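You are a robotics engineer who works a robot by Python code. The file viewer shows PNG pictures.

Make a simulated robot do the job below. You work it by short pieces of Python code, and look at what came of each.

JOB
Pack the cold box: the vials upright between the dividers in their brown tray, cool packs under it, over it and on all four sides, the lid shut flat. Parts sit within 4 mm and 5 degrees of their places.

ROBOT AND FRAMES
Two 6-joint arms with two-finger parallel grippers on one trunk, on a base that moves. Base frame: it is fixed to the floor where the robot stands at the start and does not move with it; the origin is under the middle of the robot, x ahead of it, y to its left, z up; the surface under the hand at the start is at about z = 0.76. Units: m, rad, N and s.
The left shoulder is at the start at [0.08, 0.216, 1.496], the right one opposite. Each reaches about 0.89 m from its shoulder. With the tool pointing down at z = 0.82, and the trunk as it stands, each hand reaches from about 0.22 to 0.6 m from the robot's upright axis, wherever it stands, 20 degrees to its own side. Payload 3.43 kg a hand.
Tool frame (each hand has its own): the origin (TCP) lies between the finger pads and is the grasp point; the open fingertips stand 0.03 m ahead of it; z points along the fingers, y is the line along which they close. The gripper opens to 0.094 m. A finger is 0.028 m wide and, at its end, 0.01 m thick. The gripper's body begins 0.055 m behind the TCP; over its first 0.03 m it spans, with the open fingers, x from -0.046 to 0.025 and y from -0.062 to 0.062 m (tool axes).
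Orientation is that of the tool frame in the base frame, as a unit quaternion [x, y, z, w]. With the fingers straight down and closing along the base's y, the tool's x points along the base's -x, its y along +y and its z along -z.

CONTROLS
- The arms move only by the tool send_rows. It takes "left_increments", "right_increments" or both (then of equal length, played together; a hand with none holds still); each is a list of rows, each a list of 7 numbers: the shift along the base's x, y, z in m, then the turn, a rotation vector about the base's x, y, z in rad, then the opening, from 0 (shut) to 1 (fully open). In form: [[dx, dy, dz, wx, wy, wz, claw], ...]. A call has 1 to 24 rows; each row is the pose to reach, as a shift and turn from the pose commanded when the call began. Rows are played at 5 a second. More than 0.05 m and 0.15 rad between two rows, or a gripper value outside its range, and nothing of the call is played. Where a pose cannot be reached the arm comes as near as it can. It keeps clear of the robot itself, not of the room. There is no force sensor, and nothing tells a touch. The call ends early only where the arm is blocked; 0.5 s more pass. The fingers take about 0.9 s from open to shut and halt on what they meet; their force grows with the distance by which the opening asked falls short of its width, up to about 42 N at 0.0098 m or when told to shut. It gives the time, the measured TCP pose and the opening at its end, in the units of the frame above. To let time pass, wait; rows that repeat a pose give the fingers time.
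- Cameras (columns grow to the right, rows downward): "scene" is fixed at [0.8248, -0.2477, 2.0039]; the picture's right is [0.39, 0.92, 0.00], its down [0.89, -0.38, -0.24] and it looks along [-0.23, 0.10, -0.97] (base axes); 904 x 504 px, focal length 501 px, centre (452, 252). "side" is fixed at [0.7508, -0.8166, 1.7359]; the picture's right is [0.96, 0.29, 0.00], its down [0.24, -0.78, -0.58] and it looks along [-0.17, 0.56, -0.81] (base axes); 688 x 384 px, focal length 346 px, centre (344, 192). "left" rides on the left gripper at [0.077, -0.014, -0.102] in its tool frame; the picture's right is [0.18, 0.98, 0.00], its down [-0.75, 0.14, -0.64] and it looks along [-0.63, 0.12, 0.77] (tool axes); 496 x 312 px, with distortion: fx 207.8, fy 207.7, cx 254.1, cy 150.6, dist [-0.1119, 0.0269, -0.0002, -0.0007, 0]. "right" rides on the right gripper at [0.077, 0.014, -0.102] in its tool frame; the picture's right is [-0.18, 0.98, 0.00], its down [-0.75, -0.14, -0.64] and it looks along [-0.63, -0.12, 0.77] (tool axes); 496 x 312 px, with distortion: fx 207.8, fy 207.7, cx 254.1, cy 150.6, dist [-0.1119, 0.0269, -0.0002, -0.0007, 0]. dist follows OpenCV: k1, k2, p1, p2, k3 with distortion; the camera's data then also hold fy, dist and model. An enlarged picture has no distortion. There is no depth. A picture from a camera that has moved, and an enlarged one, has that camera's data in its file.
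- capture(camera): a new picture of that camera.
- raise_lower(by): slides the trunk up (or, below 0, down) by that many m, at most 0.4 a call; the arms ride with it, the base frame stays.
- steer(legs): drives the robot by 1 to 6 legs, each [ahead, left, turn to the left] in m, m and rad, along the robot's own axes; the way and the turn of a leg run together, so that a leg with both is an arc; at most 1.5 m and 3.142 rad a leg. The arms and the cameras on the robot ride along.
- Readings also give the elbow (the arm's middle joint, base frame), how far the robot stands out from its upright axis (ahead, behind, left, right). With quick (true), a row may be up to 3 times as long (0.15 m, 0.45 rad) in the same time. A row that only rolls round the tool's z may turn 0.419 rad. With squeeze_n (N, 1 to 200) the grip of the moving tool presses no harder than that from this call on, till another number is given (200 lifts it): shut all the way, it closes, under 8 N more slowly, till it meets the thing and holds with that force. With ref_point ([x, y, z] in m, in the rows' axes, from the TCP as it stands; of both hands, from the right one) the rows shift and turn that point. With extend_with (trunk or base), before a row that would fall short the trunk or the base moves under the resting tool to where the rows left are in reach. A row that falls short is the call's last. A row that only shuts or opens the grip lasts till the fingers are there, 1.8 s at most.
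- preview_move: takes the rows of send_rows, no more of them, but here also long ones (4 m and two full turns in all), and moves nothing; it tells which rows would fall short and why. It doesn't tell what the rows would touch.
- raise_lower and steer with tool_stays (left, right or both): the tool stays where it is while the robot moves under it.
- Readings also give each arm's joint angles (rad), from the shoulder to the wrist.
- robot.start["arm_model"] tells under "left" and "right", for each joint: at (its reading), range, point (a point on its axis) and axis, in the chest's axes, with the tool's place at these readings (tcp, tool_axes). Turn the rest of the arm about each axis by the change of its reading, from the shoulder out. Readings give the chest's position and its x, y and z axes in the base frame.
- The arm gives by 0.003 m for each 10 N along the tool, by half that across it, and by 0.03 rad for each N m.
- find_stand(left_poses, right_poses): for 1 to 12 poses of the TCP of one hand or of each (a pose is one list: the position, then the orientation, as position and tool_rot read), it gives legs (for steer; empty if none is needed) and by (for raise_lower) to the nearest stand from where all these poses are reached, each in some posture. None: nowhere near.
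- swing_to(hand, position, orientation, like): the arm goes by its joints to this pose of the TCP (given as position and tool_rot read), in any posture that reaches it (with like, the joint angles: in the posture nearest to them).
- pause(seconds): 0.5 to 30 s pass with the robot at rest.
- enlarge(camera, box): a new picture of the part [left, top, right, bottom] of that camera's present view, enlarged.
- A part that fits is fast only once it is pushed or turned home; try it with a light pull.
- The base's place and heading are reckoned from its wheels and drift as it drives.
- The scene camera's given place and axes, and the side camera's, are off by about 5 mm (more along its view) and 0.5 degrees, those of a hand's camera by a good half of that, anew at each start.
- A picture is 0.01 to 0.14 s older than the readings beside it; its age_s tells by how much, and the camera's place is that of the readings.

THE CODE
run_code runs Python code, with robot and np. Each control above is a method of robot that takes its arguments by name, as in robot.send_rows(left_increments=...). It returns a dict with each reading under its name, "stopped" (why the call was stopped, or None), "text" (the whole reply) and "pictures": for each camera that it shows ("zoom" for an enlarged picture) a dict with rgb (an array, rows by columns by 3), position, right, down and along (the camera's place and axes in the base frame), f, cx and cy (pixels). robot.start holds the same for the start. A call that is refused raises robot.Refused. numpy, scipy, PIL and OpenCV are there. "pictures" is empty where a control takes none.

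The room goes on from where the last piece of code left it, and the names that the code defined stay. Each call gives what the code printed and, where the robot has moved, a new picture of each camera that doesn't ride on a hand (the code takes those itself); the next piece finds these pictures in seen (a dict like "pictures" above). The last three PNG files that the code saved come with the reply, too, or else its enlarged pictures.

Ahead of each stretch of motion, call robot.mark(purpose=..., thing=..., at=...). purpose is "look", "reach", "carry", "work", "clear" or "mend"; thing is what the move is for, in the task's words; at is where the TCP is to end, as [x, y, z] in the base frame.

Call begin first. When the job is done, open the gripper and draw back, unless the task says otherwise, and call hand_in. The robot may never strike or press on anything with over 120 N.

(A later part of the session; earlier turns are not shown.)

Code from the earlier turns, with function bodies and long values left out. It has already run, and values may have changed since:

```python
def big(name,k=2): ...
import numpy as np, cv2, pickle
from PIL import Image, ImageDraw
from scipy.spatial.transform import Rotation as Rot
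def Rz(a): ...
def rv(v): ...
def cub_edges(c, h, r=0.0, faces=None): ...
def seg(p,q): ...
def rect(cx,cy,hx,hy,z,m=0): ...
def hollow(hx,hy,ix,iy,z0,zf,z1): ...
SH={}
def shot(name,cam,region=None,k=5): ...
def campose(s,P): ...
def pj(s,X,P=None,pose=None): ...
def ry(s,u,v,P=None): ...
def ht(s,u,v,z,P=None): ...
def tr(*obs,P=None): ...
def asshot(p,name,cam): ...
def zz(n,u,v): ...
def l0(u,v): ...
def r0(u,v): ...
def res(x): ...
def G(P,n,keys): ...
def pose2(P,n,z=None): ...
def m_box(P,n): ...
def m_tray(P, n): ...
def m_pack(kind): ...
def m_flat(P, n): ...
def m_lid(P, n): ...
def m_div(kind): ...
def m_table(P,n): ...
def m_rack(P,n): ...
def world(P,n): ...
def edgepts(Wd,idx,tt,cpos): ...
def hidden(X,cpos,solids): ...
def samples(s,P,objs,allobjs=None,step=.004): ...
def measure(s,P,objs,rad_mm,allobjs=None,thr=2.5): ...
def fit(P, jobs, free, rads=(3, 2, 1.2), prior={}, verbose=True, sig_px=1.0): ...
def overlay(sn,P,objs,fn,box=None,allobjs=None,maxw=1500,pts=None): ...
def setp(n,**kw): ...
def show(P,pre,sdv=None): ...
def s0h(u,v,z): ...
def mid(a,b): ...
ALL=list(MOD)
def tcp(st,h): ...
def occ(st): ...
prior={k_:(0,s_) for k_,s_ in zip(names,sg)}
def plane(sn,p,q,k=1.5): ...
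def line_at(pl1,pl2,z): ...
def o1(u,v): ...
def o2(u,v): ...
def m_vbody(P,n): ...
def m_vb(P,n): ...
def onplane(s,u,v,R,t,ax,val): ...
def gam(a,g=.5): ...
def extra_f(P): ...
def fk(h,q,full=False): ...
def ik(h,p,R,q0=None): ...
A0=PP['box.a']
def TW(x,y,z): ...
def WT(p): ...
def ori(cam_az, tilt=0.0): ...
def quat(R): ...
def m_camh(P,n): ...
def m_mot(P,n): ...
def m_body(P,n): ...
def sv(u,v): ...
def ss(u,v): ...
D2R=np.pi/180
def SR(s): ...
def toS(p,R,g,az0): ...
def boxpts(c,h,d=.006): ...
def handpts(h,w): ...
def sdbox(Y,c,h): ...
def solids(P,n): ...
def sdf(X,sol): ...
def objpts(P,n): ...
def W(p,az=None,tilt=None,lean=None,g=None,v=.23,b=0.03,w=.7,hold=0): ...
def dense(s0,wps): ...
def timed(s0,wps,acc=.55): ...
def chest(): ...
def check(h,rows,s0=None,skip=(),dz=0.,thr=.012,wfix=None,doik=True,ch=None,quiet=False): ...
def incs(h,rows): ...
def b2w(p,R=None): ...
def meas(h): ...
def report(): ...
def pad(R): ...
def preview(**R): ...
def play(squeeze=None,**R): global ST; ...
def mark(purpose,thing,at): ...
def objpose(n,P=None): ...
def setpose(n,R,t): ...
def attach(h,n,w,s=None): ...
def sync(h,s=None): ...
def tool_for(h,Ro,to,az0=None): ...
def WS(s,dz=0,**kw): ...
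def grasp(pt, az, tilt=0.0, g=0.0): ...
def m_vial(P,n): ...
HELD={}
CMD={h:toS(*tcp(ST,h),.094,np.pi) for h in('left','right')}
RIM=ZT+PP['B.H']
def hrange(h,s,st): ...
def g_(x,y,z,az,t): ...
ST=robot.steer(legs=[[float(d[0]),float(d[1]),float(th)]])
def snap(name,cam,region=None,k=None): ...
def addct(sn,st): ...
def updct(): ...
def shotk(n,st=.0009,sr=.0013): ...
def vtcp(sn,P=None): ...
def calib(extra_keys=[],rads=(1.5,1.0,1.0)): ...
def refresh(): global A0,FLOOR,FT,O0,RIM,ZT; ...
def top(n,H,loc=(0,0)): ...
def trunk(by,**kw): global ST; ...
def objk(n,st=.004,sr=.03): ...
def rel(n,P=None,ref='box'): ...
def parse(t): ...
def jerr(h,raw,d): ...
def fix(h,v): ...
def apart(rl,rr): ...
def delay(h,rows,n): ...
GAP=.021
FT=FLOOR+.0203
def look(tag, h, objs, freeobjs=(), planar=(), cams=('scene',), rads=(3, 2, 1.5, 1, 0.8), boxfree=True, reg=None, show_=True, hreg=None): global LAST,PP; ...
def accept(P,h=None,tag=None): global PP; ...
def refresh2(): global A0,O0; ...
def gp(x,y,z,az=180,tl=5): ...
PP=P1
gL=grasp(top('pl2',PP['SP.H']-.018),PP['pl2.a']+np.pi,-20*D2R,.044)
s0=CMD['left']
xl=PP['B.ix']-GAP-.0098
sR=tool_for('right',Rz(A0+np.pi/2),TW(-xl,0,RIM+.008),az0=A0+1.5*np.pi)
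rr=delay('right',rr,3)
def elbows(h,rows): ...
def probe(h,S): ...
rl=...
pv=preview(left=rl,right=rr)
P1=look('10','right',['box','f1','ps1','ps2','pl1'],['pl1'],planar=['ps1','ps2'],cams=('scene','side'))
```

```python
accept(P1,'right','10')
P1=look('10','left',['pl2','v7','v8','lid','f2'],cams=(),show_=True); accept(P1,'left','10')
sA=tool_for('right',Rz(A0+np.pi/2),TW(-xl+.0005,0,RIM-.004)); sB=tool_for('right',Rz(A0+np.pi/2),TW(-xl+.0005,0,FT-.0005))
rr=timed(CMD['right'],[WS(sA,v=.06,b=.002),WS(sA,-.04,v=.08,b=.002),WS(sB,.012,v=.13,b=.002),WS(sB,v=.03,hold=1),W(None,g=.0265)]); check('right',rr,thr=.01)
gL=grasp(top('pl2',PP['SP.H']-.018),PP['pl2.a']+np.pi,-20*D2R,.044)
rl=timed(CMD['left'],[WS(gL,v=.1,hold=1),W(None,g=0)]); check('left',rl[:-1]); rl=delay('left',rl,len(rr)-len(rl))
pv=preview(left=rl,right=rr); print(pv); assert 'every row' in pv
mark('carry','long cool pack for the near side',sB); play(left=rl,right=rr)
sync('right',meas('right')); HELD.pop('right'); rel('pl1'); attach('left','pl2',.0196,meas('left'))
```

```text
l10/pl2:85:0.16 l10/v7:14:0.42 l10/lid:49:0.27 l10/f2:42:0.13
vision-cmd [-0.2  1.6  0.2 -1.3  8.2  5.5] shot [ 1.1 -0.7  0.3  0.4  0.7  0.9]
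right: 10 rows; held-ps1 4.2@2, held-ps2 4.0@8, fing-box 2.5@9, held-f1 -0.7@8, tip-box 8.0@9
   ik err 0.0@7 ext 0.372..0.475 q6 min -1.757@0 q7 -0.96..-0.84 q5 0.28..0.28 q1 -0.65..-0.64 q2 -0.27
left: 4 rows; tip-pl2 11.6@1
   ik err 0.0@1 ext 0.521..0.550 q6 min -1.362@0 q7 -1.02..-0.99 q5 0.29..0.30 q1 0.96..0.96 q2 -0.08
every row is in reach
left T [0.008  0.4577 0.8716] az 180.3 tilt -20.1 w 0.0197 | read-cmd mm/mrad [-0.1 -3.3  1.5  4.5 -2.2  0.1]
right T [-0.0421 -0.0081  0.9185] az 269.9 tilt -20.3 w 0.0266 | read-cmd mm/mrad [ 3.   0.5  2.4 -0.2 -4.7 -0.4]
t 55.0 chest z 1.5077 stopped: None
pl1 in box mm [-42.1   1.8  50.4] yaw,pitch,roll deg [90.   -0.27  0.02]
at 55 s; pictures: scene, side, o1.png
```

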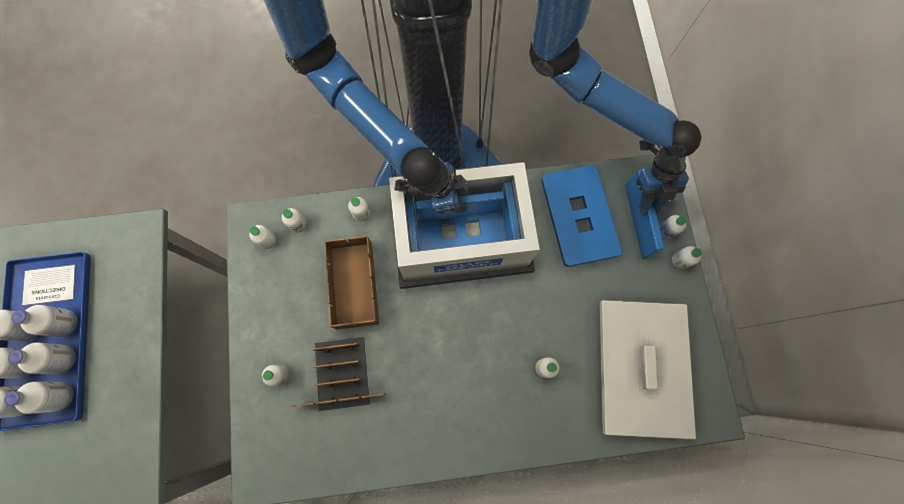

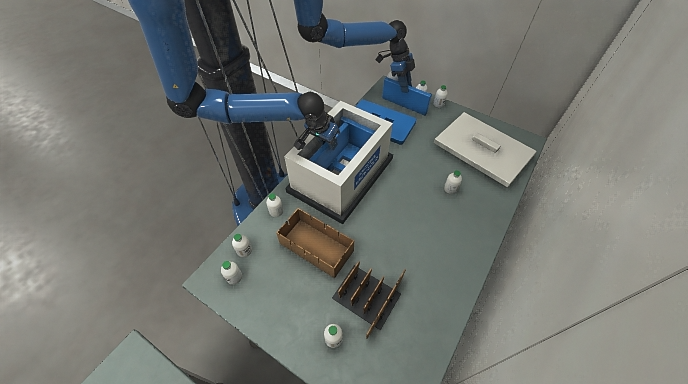

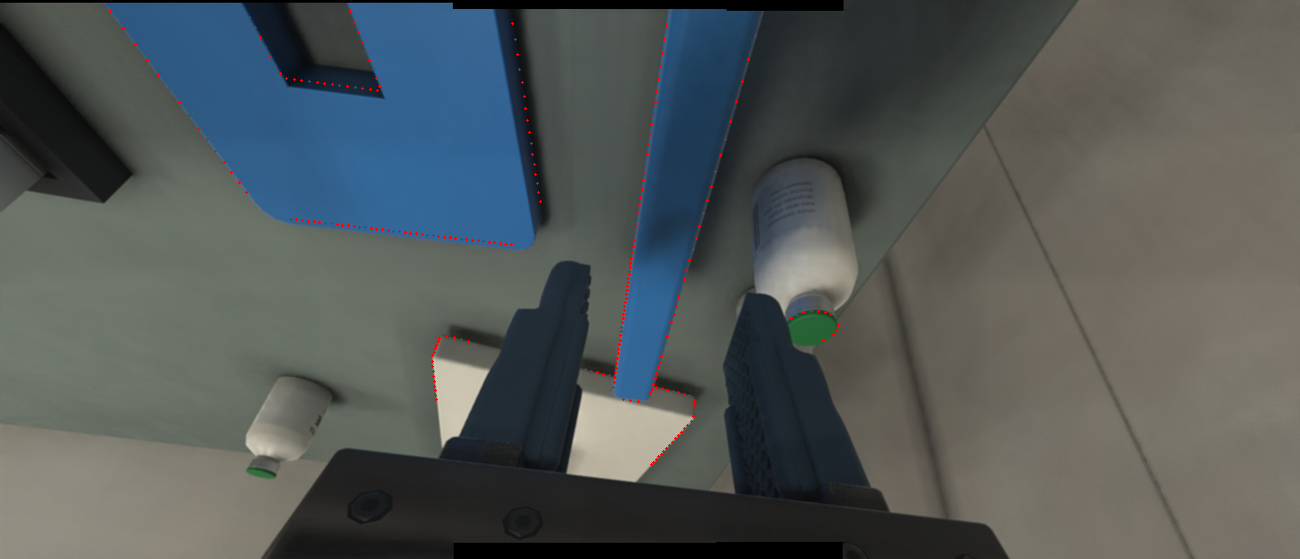

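```python
setpose('pl1',Rz(A0+np.pi/2),TW(-.043,.001,FT))
DTOP=PP['D.z0']+PP['D.H']
def dtop(n,off=0,depth=.018):
    R,t=objpose(n); return t+R@np.array([off,0,PP['D.H']-depth])
gR=grasp(dtop('dl'),PP['dl.a']+np.pi,0,.024); DZ2=.222; print(WT(gR[:3]),(gR[3]-A0)/D2R)
s0=CMD['right']
rr=timed(s0,[W(s0[:3]+[0,0,.025],v=.08,b=.002),W([s0[0],s0[1],1.0],b=.025),W(TW(.2,-.2,1.045),tilt=-8*D2R,b=.1),W(gR[:3]+[0,0,DZ2+.04],az=gR[3],tilt=0,lean=0,g=.024)]); check('right',rr)
sL=tool_for('left',Rz(A0-np.pi/2),TW(xl,0,RIM+.008),az0=A0+.5*np.pi); s0=CMD['left']
rl=timed(s0,[W(s0[:3]+[0,0,.125],b=.025),W(TW(.06,.33,sL[2]+.02),az=A0+160*D2R,b=.06),WS(sL,.016,b=.012),WS(sL,v=.06)]); check('left',rl,thr=.015); apart(rl,rr)
pv=preview(left=rl,right=rr); print(pv)
```

```text
[ 0.3677 -0.3302  0.8417] 270.0612755344839
right: 17 rows; tip-box 8.0@1, tip-pl1 1.6@0, fing-box 2.5@0, fing-pl1 3.4@0
   ik err 0.0@13 ext 0.409..0.658 q6 min -1.929@10 q7 -1.73..-0.92 q5 0.00..0.28 q1 -0.64..0.15 q2 -0.27
left: 18 rows; held-table 1.7@0, held-otherhand 33.6@17, tip-otherhand 34.6@17
   ik err 0.0@15 ext 0.352..0.541 q6 min -1.931@15 q7 -1.05..-0.83 q5 0.28..0.34 q1 -0.38..0.96 q2 -0.19
hands apart min 0.294 @11
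every row is in reach
at 55 s; pictures: scene, side
```

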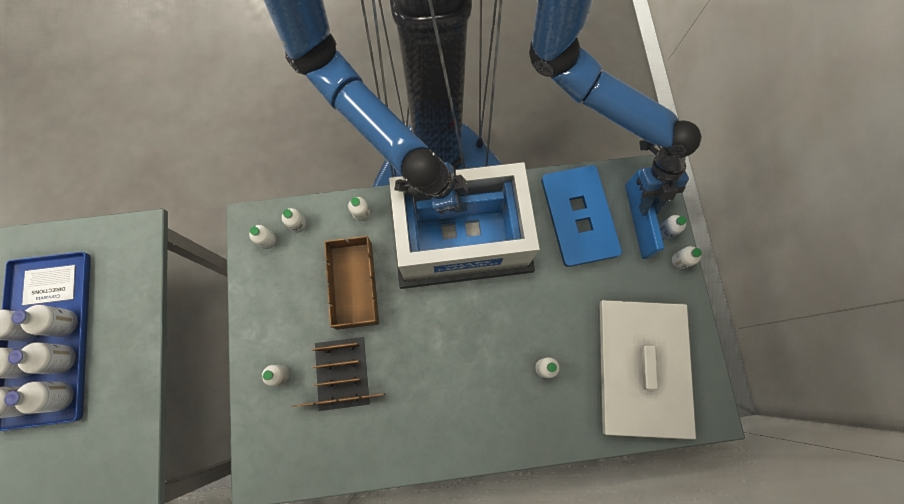

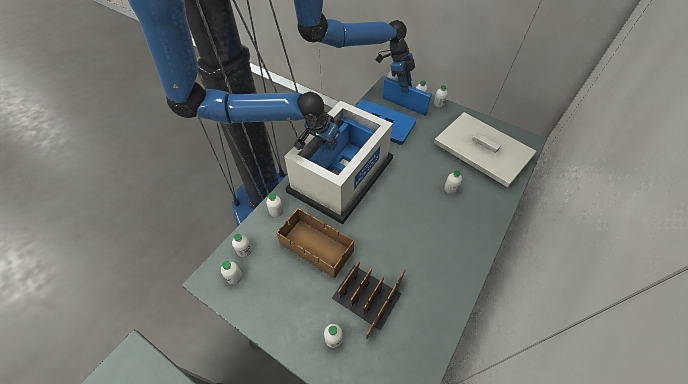

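```python
mark('carry','long cool pack for the far side',sL); play(left=rl,right=rr)
P1=look('11','left',['box','f1','ps1','ps2','pl1','pl2'],['pl2'],planar=['pl1'],cams=('scene','side')); rel('pl2',P1); rel('pl1',P1)
```

```text
left T [0.0446 0.0072 1.0618] az 90.3 tilt -20.3 w 0.0197 | read-cmd mm/mrad [ 1.8 -2.8 -0.1  0.4 -2.6 -4.8]
right T [ 0.3706 -0.3291  1.1041] az 270.2 tilt -0.1 w 0.0248 | read-cmd mm/mrad [ 3.   0.3  0.4  1.8 -1.2 -1.6]
t 59.1 chest z 1.5078 stopped: None
l11/box:98:0.14 l11/f1:22:0.16 l11/ps1:44:0.16 l11/pl1:59:0.12 l11/pl2:55:0.05 s11_/box:248:0.06 s11_/f1:18:0.11 s11_/ps1:71:0.10 s11_/ps2:21:0.18 s11_/pl1:39:0.04 s11_/pl2:66:0.15 d11_/box:88:0.08
box shift [-0. -0.] 0.01
vision-cmd [-0.1 -0.8  0.5  1.  -2.5 -3.9] shot [-0.2 -0.5  1.1 -0.1  0.  -0. ]
pl2 in box mm [ 47.5  -2.5 188.8] yaw,pitch,roll deg [-89.57  -0.34   2.34]
pl1 in box mm [-44.1   0.6  48.5] yaw,pitch,roll deg [90.08  0.    0.  ]
at 59 s; pictures: scene, side, o1.png, o2.png, o3.png
```

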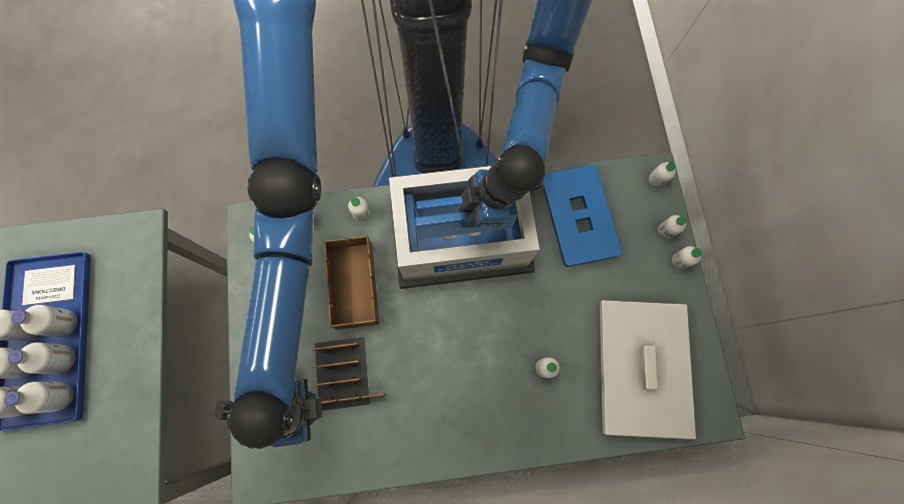

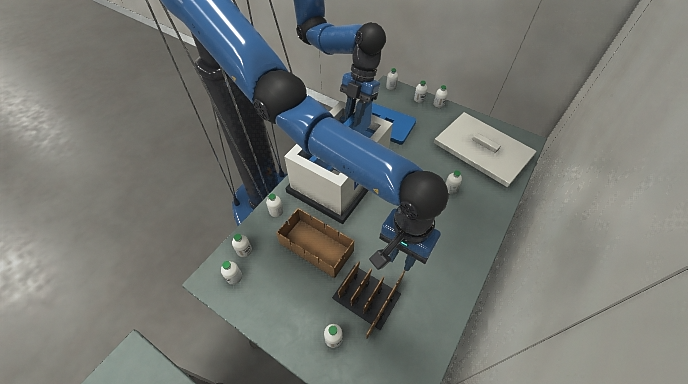

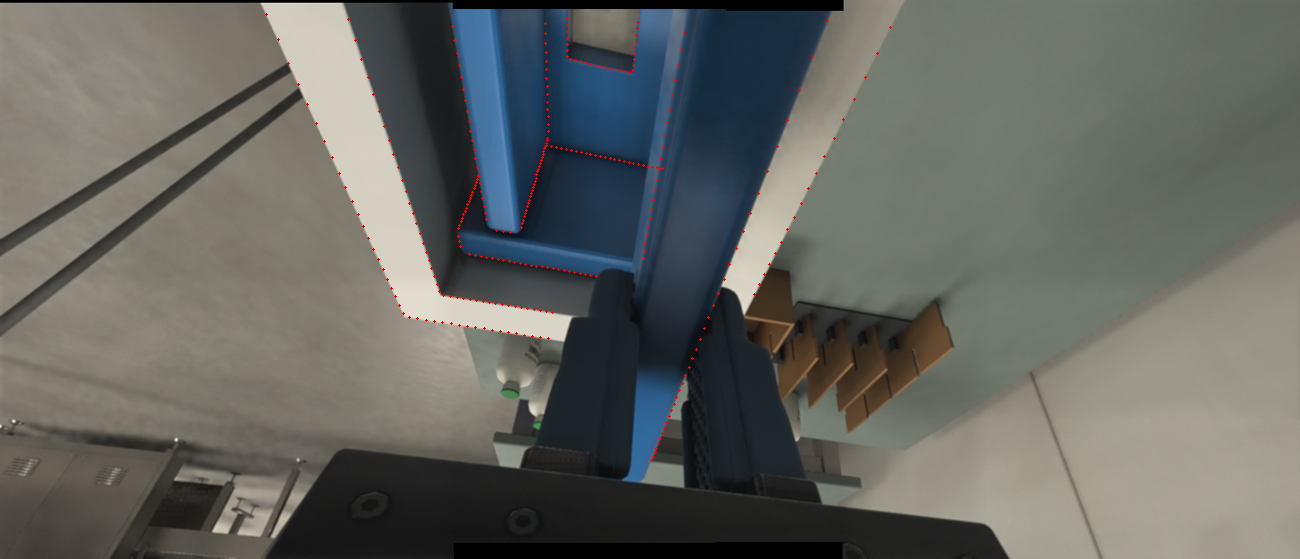

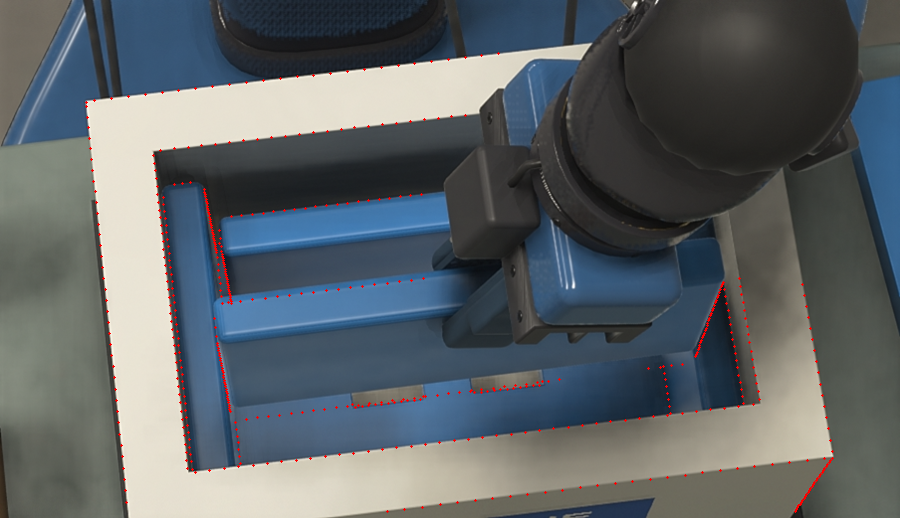

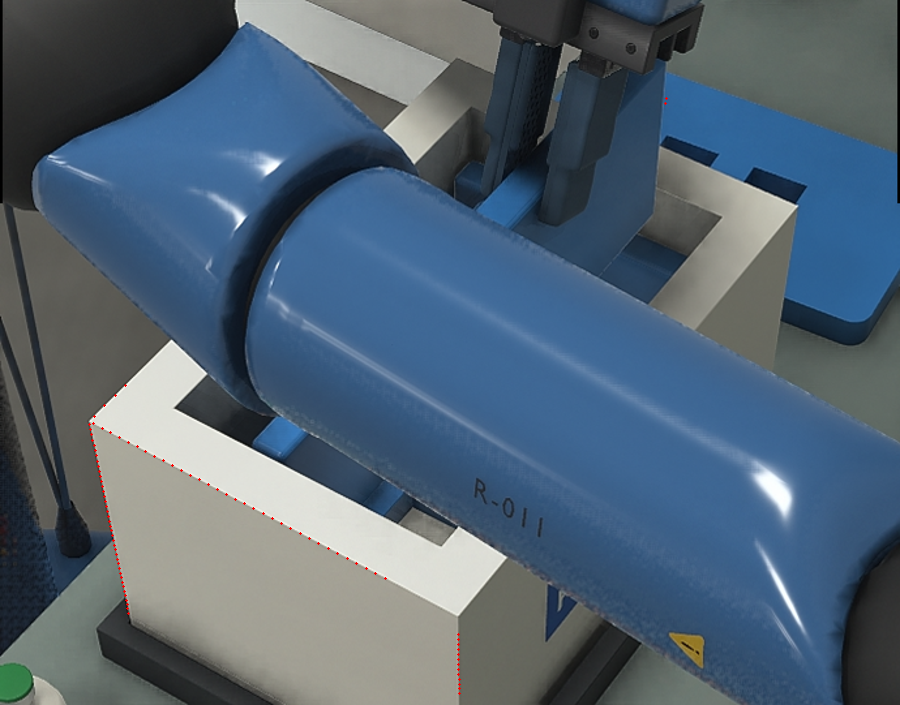

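```python
def clean(h):
    H=HELD[h]; n=H['n']; R=H['R']; t=H['t'].copy(); ey=np.array([0,1.,0])
    gp_={'p':(0,0,.09),'f':(0,0,.012),'d':(0,0,.055),'v':(0,0,.083),'l':(0,0,.045),'t':(0,0,.04)}[n[0]]; c=t+R@np.array(gp_)
    if n[0]=='v':
        z=R[:,2]; z2=z-ey*z[1]; z2/=np.linalg.norm(z2); Q=Rot.align_vectors([z2],[z])[0].as_matrix()
    else:
        a=R[:,0] if n[0]=='f' else R[:,1]; Q=Rot.align_vectors([ey*np.sign(a[1])],[a])[0].as_matrix()
    R2=Q@R; c[1]=0; t2=c-R2@np.array(gp_); H['pts']=((H['pts']-t)@R)@R2.T+t2; H['R']=R2; H['t']=t2; H['gp']=np.array(gp_)
def look(tag,h,objs,freeobjs=(),planar=(),cams=('scene',),rads=(3,2,1.5,1,.8),boxfree=True,reg=None,show_=True,hreg=None,again=False,k=None,loose=1.):
    jobs=[]; ks=[]; pr=dict(prior); ex=None
    if h:
        sn=h[0]+tag
        if h in HELD: clean(h); sync(h,meas(h))
        if not again: snap(sn,h,hreg,k); addct(sn,ST)
        jobs.append((sn,objs,ALL)); kk=shotk(sn); ks+=kk; pr.update({k_:prior[k_] for k_ in kk})
        if h in HELD and HELD[h]['n'] in freeobjs:
            H=HELD[h]; sync(h,vtcp(sn))
            def ex(P):
                s=vtcp(sn,P); R=SR(s); Ro,to=objpose(H['n'],P); dt=(to+Ro@H['gp']-s[:3])@R-(H['t']+H['R']@H['gp']); dr=cv2.Rodrigues(R.T@Ro@H['R'].T)[0].ravel()
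                if H['n'][0]=='v': dr=np.cross(H['R'][:,2],(R.T@Ro)[:,2])
                return np.r_[dt/[.002,.0004,.002],dr/[.003,.015,.003 if H['n'][0]!='v' else .003]]/loose
    for c in cams:
        n=('s' if c=='scene' else 'd')+tag+'_'
        if not again: snap(n,c,(reg or {}).get(c,{'scene':(378,158,548,262),'side':(278,92,402,200)}[c]))
        jobs.append((n,objs,ALL))
    for n in freeobjs:
        kk=objk(n) if not n.startswith('v') else [k_ for k_ in objk(n) if not k_.endswith('.a')]; ks+=kk; pr.update({k_:prior[k_] for k_ in kk})
    for n in list(planar)+(['box'] if boxfree and 'box' in objs else []):
        kk=[n+'.x',n+'.y']+([] if n[0]=='v' else [n+'.a']); ks+=kk; pr.update({k_:(PP[k_],.004 if k_[-1]!='a' else .03) for k_ in kk})
    P,sdv=fit(PP,jobs,ks,rads=rads,prior=pr,extra=ex); b0=WT([P['box.x'],P['box.y'],0])*1000
    if 'box' in objs and boxfree: print('box shift',b0[:2].round(1),round((P['box.a']-A0)/D2R,2))
    if h: print('vision-cmd',np.round((vtcp(sn,P)-CMD[h])[:6]*1000,1),'shot',np.round([P[f'{sn}.{i}']*1000 for i in range(6)],1))
    if ex: print('in-hand change (sigmas)',ex(P).round(1))
    if show_:
        for i,j in enumerate(jobs[:3]): overlay(j[0],P,objs,f'o{i+1}.png',allobjs=ALL,maxw=1300 if SH[j[0]]['cam'] in CMD else 900)
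    global LAST; LAST=(P,sdv,jobs)
    return P
P1=look('11','left',['box','f1','ps1','ps2','pl1','pl2'],['pl2'],planar=['pl1'],cams=('scene',),again=True,rads=(2,1.5,1,.8)); rel('pl2',P1); rel('pl1',P1)
```

```text
l11/box:98:0.14 l11/f1:22:0.18 l11/ps1:44:0.16 l11/pl1:59:0.12 l11/pl2:55:0.12 s11_/box:248:0.06 s11_/f1:24:0.13 s11_/ps1:73:0.11 s11_/ps2:22:0.18 s11_/pl1:39:0.04 s11_/pl2:92:0.08
box shift [-0. -0.] 0.01
vision-cmd [-0.1 -0.8  0.5  0.9 -2.5 -4. ] shot [-0.2 -0.5  1.1 -0.1  0.   0.1]
in-hand change (sigmas) [-0.4  0.  -0.7  0.4 -0.1 -0.1]
pl2 in box mm [ 42.7  -1.4 192.4] yaw,pitch,roll deg [-89.63  -0.24   0.14]
pl1 in box mm [-44.1   0.6  48.5] yaw,pitch,roll deg [90.08  0.    0.  ]
at 59 s; pictures: o1.png, o2.png
```

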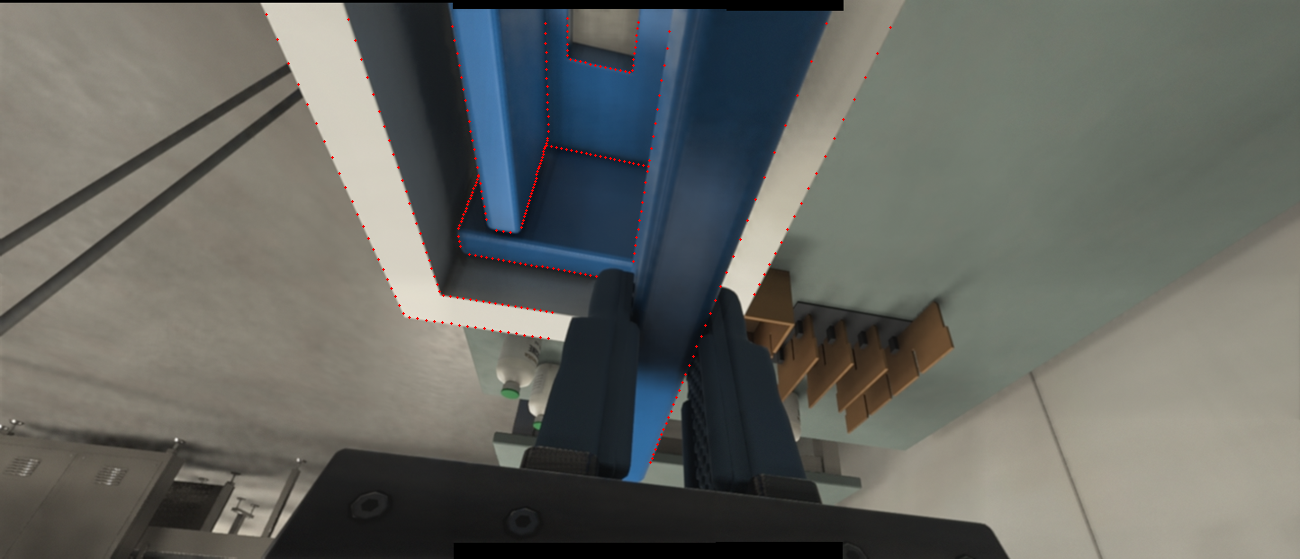

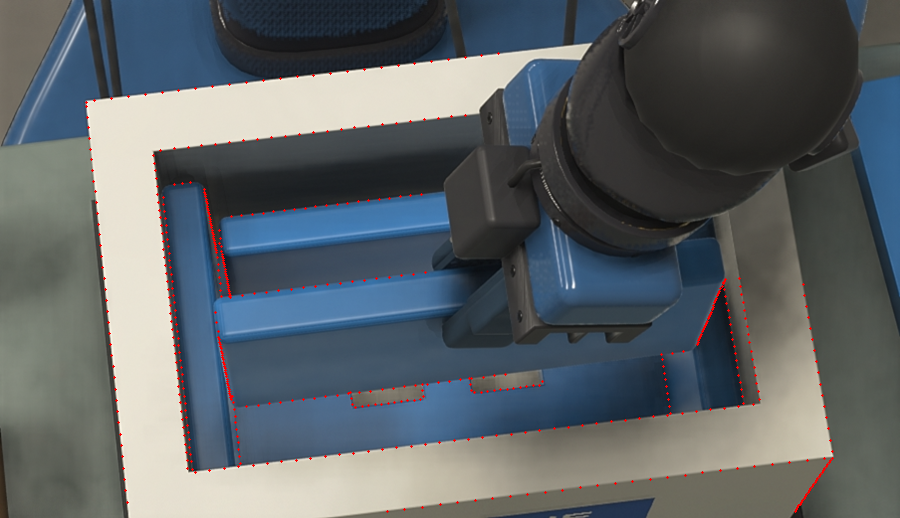

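```python
accept(P1,'left','11')
sA=tool_for('left',Rz(A0-np.pi/2),TW(.0445,0,RIM-.004)); sB=tool_for('left',Rz(A0-np.pi/2),TW(.0445,0,FT-.0005))
rl=timed(CMD['left'],[WS(sA,v=.06,b=.002),WS(sA,-.04,v=.08,b=.002),WS(sB,.012,v=.13,b=.002),WS(sB,v=.03,hold=1),W(None,g=.0265)]); check('left',rl,thr=.01)
mark('carry','long cool pack for the far side',sB); play(left=rl)
sync('left',meas('left')); HELD.pop('left'); rel('pl2'); t_=WT(objpose('pl2')[1]); setpose('pl2',Rz(A0-np.pi/2),TW(t_[0],t_[1],FT))
s0=CMD['left']
wp=[W(s0[:3]+[0,0,.02],v=.07,b=.002),W(s0[:3]+[0,0,.05],b=.012,v=.09),WS(gp(0,0,FT+.13,90,-8),g=.014,b=.012,v=.11),WS(gp(0,0,FT+.085,90,0),b=.01,v=.11),WS(gp(0,0,FT+.022,90,0),v=.12)]
rl=timed(s0,wp); check('left',rl,thr=.012); print(preview(left=rl))
```

```text
left: 11 rows; held-ps1 4.4@4, held-ps2 4.2@5, fing-box 3.0@10, held-f1 -0.7@9, tip-box 8.4@10
   ik err 0.0@0 ext 0.410..0.509 q6 min -1.859@0 q7 -1.20..-1.06 q5 0.32..0.34 q1 -0.38..-0.38 q2 -0.11
left T [0.0463 0.0079 0.9153] az 90.0 tilt -20.1 w 0.0265 | read-cmd mm/mrad [ 1.3 -2.1 -2.7  0.1 -0.6  0.5]
right T [ 0.3707 -0.3293  1.1036] az 270.2 tilt -0.1 w 0.0248 | read-cmd mm/mrad [ 3.1  0.1 -0.1  1.8 -2.4 -3.2]
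t 62.0 chest z 1.5077 stopped: None
pl2 in box mm [46.3 -1.7 45.3] yaw,pitch,roll deg [-90.01  -0.04  -0.03]
left: 11 rows; tip-box 8.4@0, tip-pl2 1.6@0, fing-box 3.0@0, fing-pl2 4.9@0, fing-pl1 11.8@10, body-pl1 6.4@10, body-pl2 6.4@10
   ik err 0.0@9 ext 0.455..0.546 q6 min -1.678@5 q7 -1.20..-0.90 q5 -0.00..0.32 q1 -0.67..-0.38 q2 -0.15
every row is in reach
at 62 s; pictures: scene, side
```

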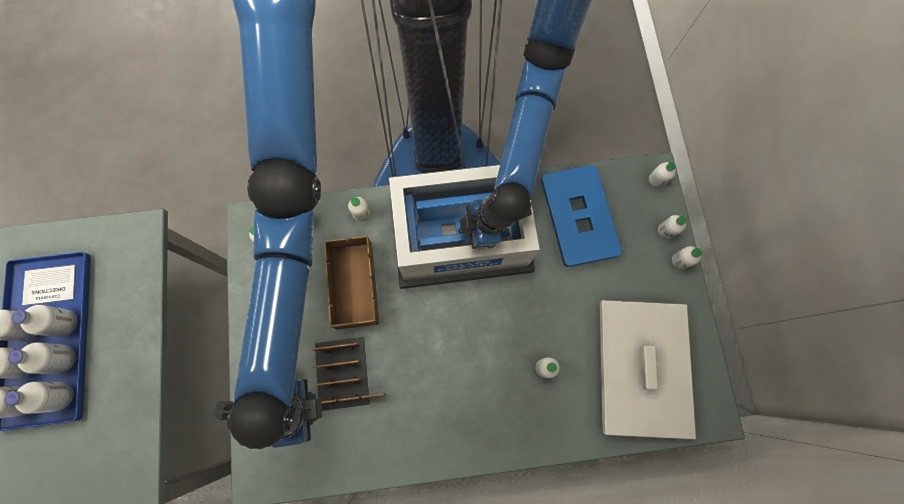

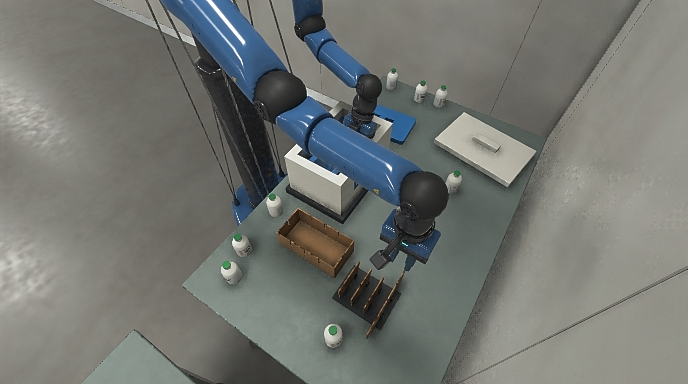

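```python
wp=[W(s0[:3]+[0,0,.02],v=.07,b=.002),W(s0[:3]+[0,0,.052],b=.012,v=.09),WS(gp(0,0,FT+.133,90,-8),g=.014,b=.012,v=.11),WS(gp(0,0,FT+.085,90,0),b=.01,v=.11),WS(gp(0,0,FT+.025,90,0),v=.12,hold=1),W(None,g=.046),W(None,g=.0855)]
rl=timed(s0,wp); print(len(rl))
mark('work','long cool packs, pushed to their walls',rl[-1]); play(left=rl)
setpose('pl2',Rz(A0-np.pi/2),TW(.066,0,FT)); setpose('pl1',Rz(A0+np.pi/2),TW(-.066,0.0006,FT))
P1=look('12','left',['box','f1','ps1','ps2','pl1','pl2'],['pl1','pl2'],cams=('scene',)); rel('pl2',P1); rel('pl1',P1)
```

```text
13
left T [ 0.0017 -0.001   0.8616] az 90.2 tilt -0.0 w 0.0834 | read-cmd mm/mrad [ 1.4 -1.4 -1.1  2.7 -0.8  5.6]
right T [ 0.3707 -0.3293  1.1037] az 270.2 tilt -0.1 w 0.0248 | read-cmd mm/mrad [ 3.1  0.1 -0.   1.8 -2.4 -3.2]
t 65.5 chest z 1.5077 stopped: None
l12/f1:72:0.10 l12/pl1:25:0.04 l12/pl2:32:0.14 s12_/box:277:0.04 s12_/f1:21:0.32 s12_/ps1:85:0.14 s12_/ps2:65:0.06 s12_/pl1:53:0.10 s12_/pl2:32:0.07
box shift [ 0. -0.] -0.01
vision-cmd [-0.3 -0.8 -1.5  1.9  2.   5.9] shot [-0.   0.6  0.6 -0.3 -0.1  0.1]
pl2 in box mm [65.5 -2.  48.4] yaw,pitch,roll deg [-89.86  -0.35  -0.55]
pl1 in box mm [-66.4   0.2  47.7] yaw,pitch,roll deg [90.23  0.28 -0.08]
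at 66 s; pictures: scene, side, o1.png, o2.png
```

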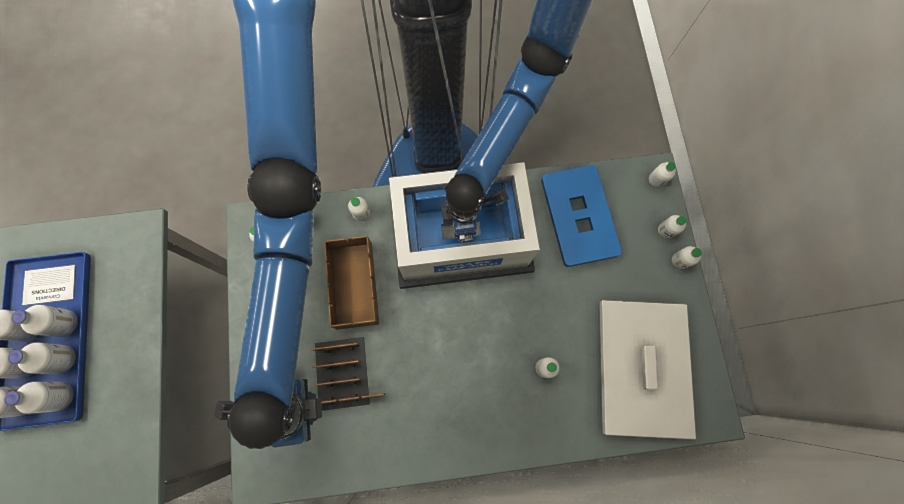

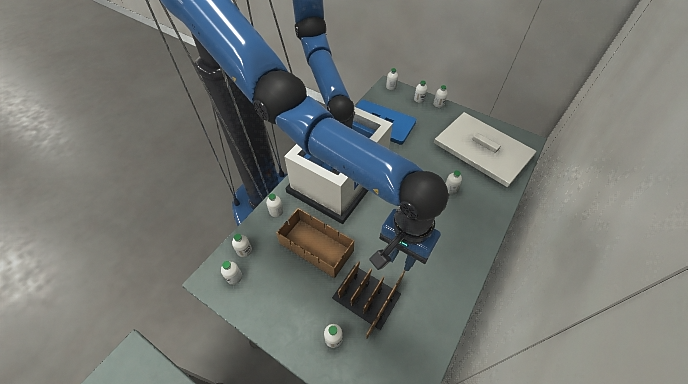

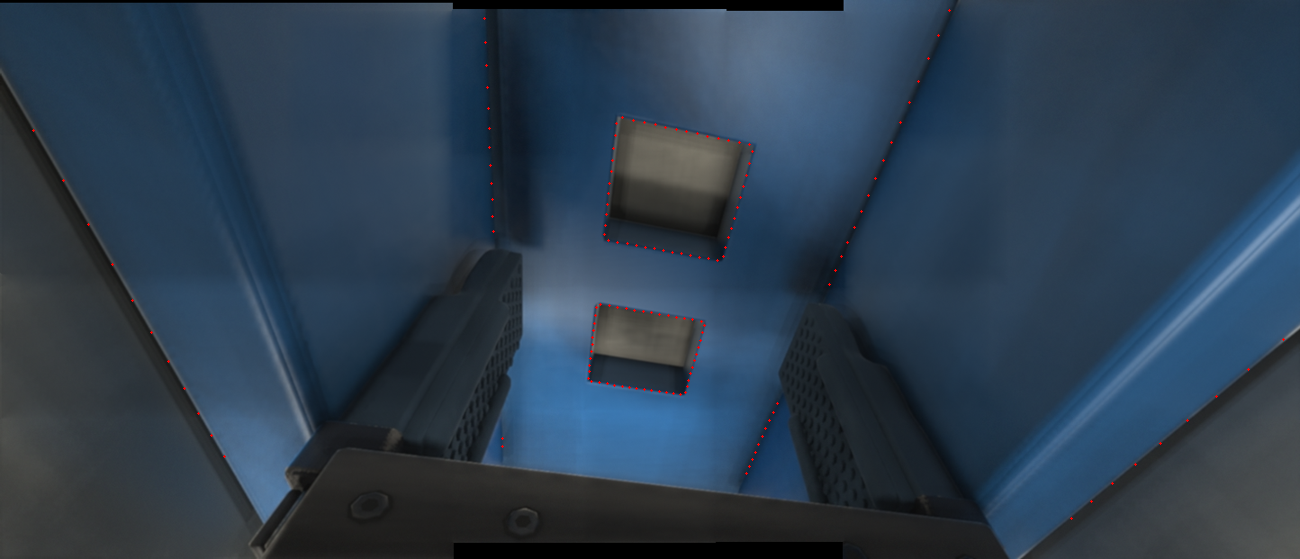

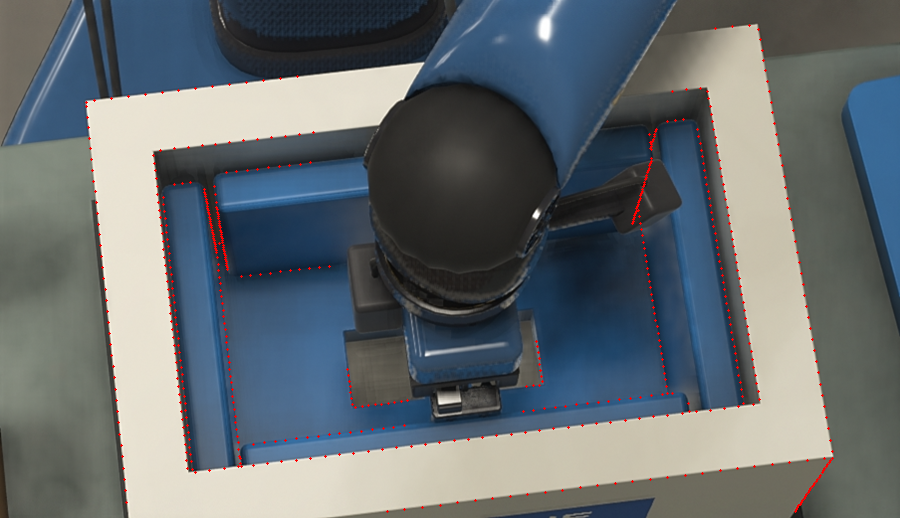

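```python
PP=P1; refresh2(); setpose('pl2',Rz(A0-np.pi/2),TW(.066,-.002,FT)); setpose('pl1',Rz(A0+np.pi/2),TW(-.0663,0.0003,FT))
s0=CMD['left']
rl=timed(s0,[W(None,g=.066),W([s0[0],s0[1],1.0],g=.044,b=.025),W(TW(.06,.2,1.035),az=A0+135*D2R,tilt=-12*D2R,b=.1),W(TW(.15,.42,1.065),az=A0+np.pi,tilt=-15*D2R)]); check('left',rl[1:],s0=rl[0],thr=.015)
low=rl[-1:].copy(); low[0,2]-=DZ2; check('left',low,s0=low[0],thr=.08,doik=False)
pv=preview(left=rl); print(pv); assert 'every row' in pv
mark('clear','long cool packs',rl[-1]); play(left=rl)
P1=look('13',None,['box','f1','ps1','ps2','pl1','pl2'],[],planar=['pl1','pl2','ps1','ps2','f1'],cams=('scene',)); [rel(n,P1) for n in ['f1','ps1','ps2','pl1','pl2']]
```

```text
left: 17 rows; tip-pl1 13.8@0, tip-pl2 13.5@0, fing-pl1 8.4@0, fing-pl2 8.1@0
   ik err 0.0@3 ext 0.394..0.535 q6 min -1.876@4 q7 -0.90..-0.52 q5 -0.00..0.17 q1 -0.67..0.57 q2 -0.19
left: 1 rows; tip-f2 50.6@0, tip-lid 60.0@0, tip-table 51.1@0, tip-v8 73.6@0, fing-f2 65.0@0, fing-lid 78.4@0, fing-table 77.0@0, fing-v8 69.4@0
every row is in reach
left T [0.1506 0.4172 1.0646] az 179.9 tilt -15.2 w 0.0444 | read-cmd mm/mrad [-0.1 -2.8 -0.4 -2.3 -3.8  0.6]
right T [ 0.3706 -0.3294  1.1037] az 270.2 tilt -0.1 w 0.0248 | read-cmd mm/mrad [ 2.9  0.  -0.   1.8 -2.4 -3.2]
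t 70.2 chest z 1.5077 stopped: None
s13_/box:326:0.04 s13_/f1:73:0.18 s13_/ps1:62:0.10 s13_/ps2:67:0.03 s13_/pl1:128:0.08 s13_/pl2:42:0.03
box shift [ 0. -0.] -0.0
f1 in box mm [-2.  -0.9 28.2] yaw,pitch,roll deg [-90.02   0.     0.  ]
ps1 in box mm [   0.6 -118.2   48.5] yaw,pitch,roll deg [-0.76  0.    0.  ]
ps2 in box mm [ -2.1 117.4  48.5] yaw,pitch,roll deg [0.05 0.   0.  ]
pl1 in box mm [-66.    0.6  48.5] yaw,pitch,roll deg [89.98  0.    0.  ]
pl2 in box mm [66.3 -1.6 48.5] yaw,pitch,roll deg [-89.98   0.     0.  ]
at 70 s; pictures: scene, side, o1.png
```

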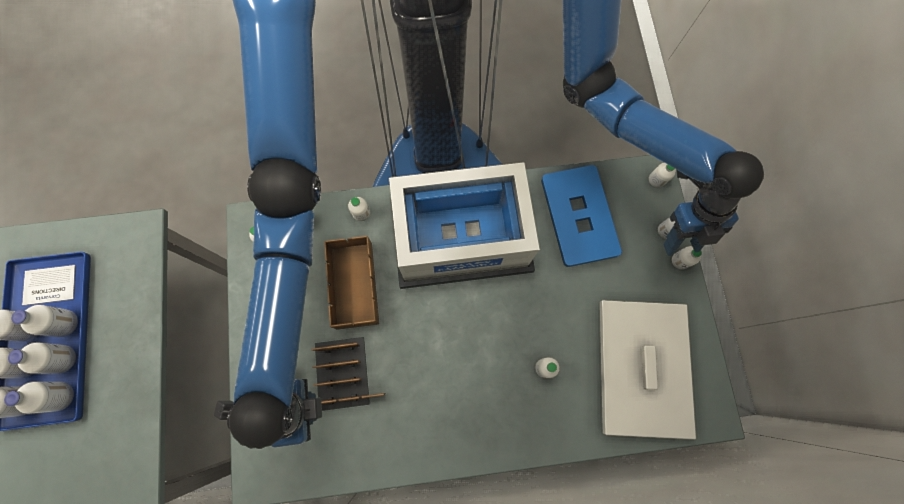

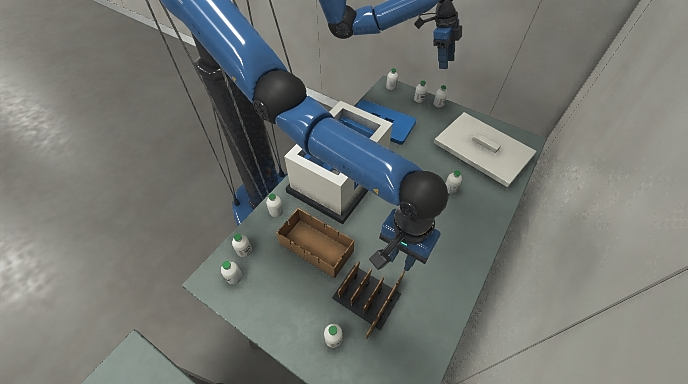

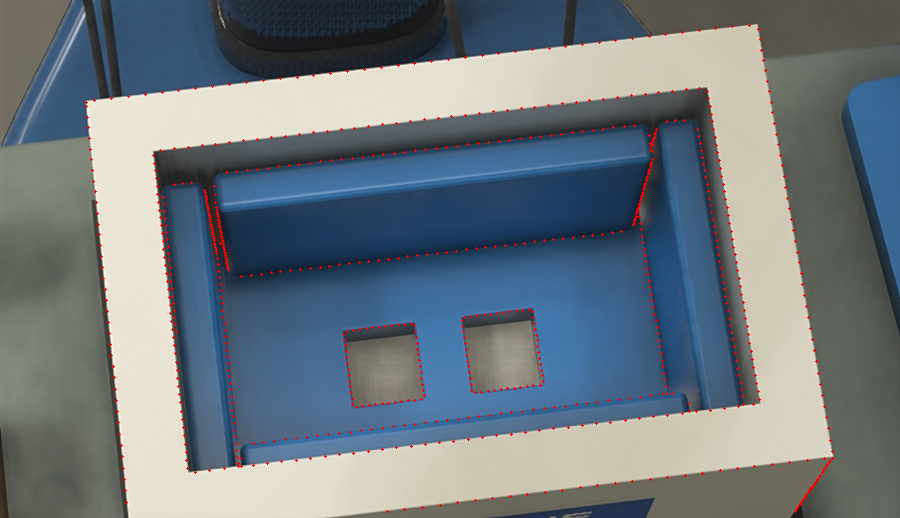

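```python
for k_ in('ps1.x','ps1.y','ps1.a'): P1[k_]=PP[k_]
PP=P1; refresh2()
mark('reach','long divider',CMD['right'][:3]-[0,0,DZ2]); trunk(-DZ2)
P1=look('14','right',['dl','d1','d2','d3','rack','tray','box'],cams=(),boxfree=False)
s=SH['r14']; Image.fromarray(s['rgb']).save('o2.png')
```

```text
left T [0.1515 0.4178 0.8431] az 179.8 tilt -15.1 w 0.0444 | read-cmd mm/mrad [ 0.9 -2.5  0.1 -4.3 -1.8  0.6]
right T [ 0.3712 -0.3281  0.8826] az 270.2 tilt -0.1 w 0.0248 | read-cmd mm/mrad [ 3.8  1.   0.9  1.8 -2.4 -3.2]
t 73.2 chest z 1.2856 stopped: None
r14/dl:64:0.05 r14/d1:55:0.04 r14/d2:63:0.05 r14/d3:46:0.06 r14/rack:59:0.22 r14/tray:119:0.04 r14/box:16:0.09
vision-cmd [ 3.5  0.5  1.2  0.3 -0.6 -1.9] shot [-0.1 -0.   0.5  0.5  0.   0.8]
at 73 s; pictures: scene, side, o1.png, o2.png
```

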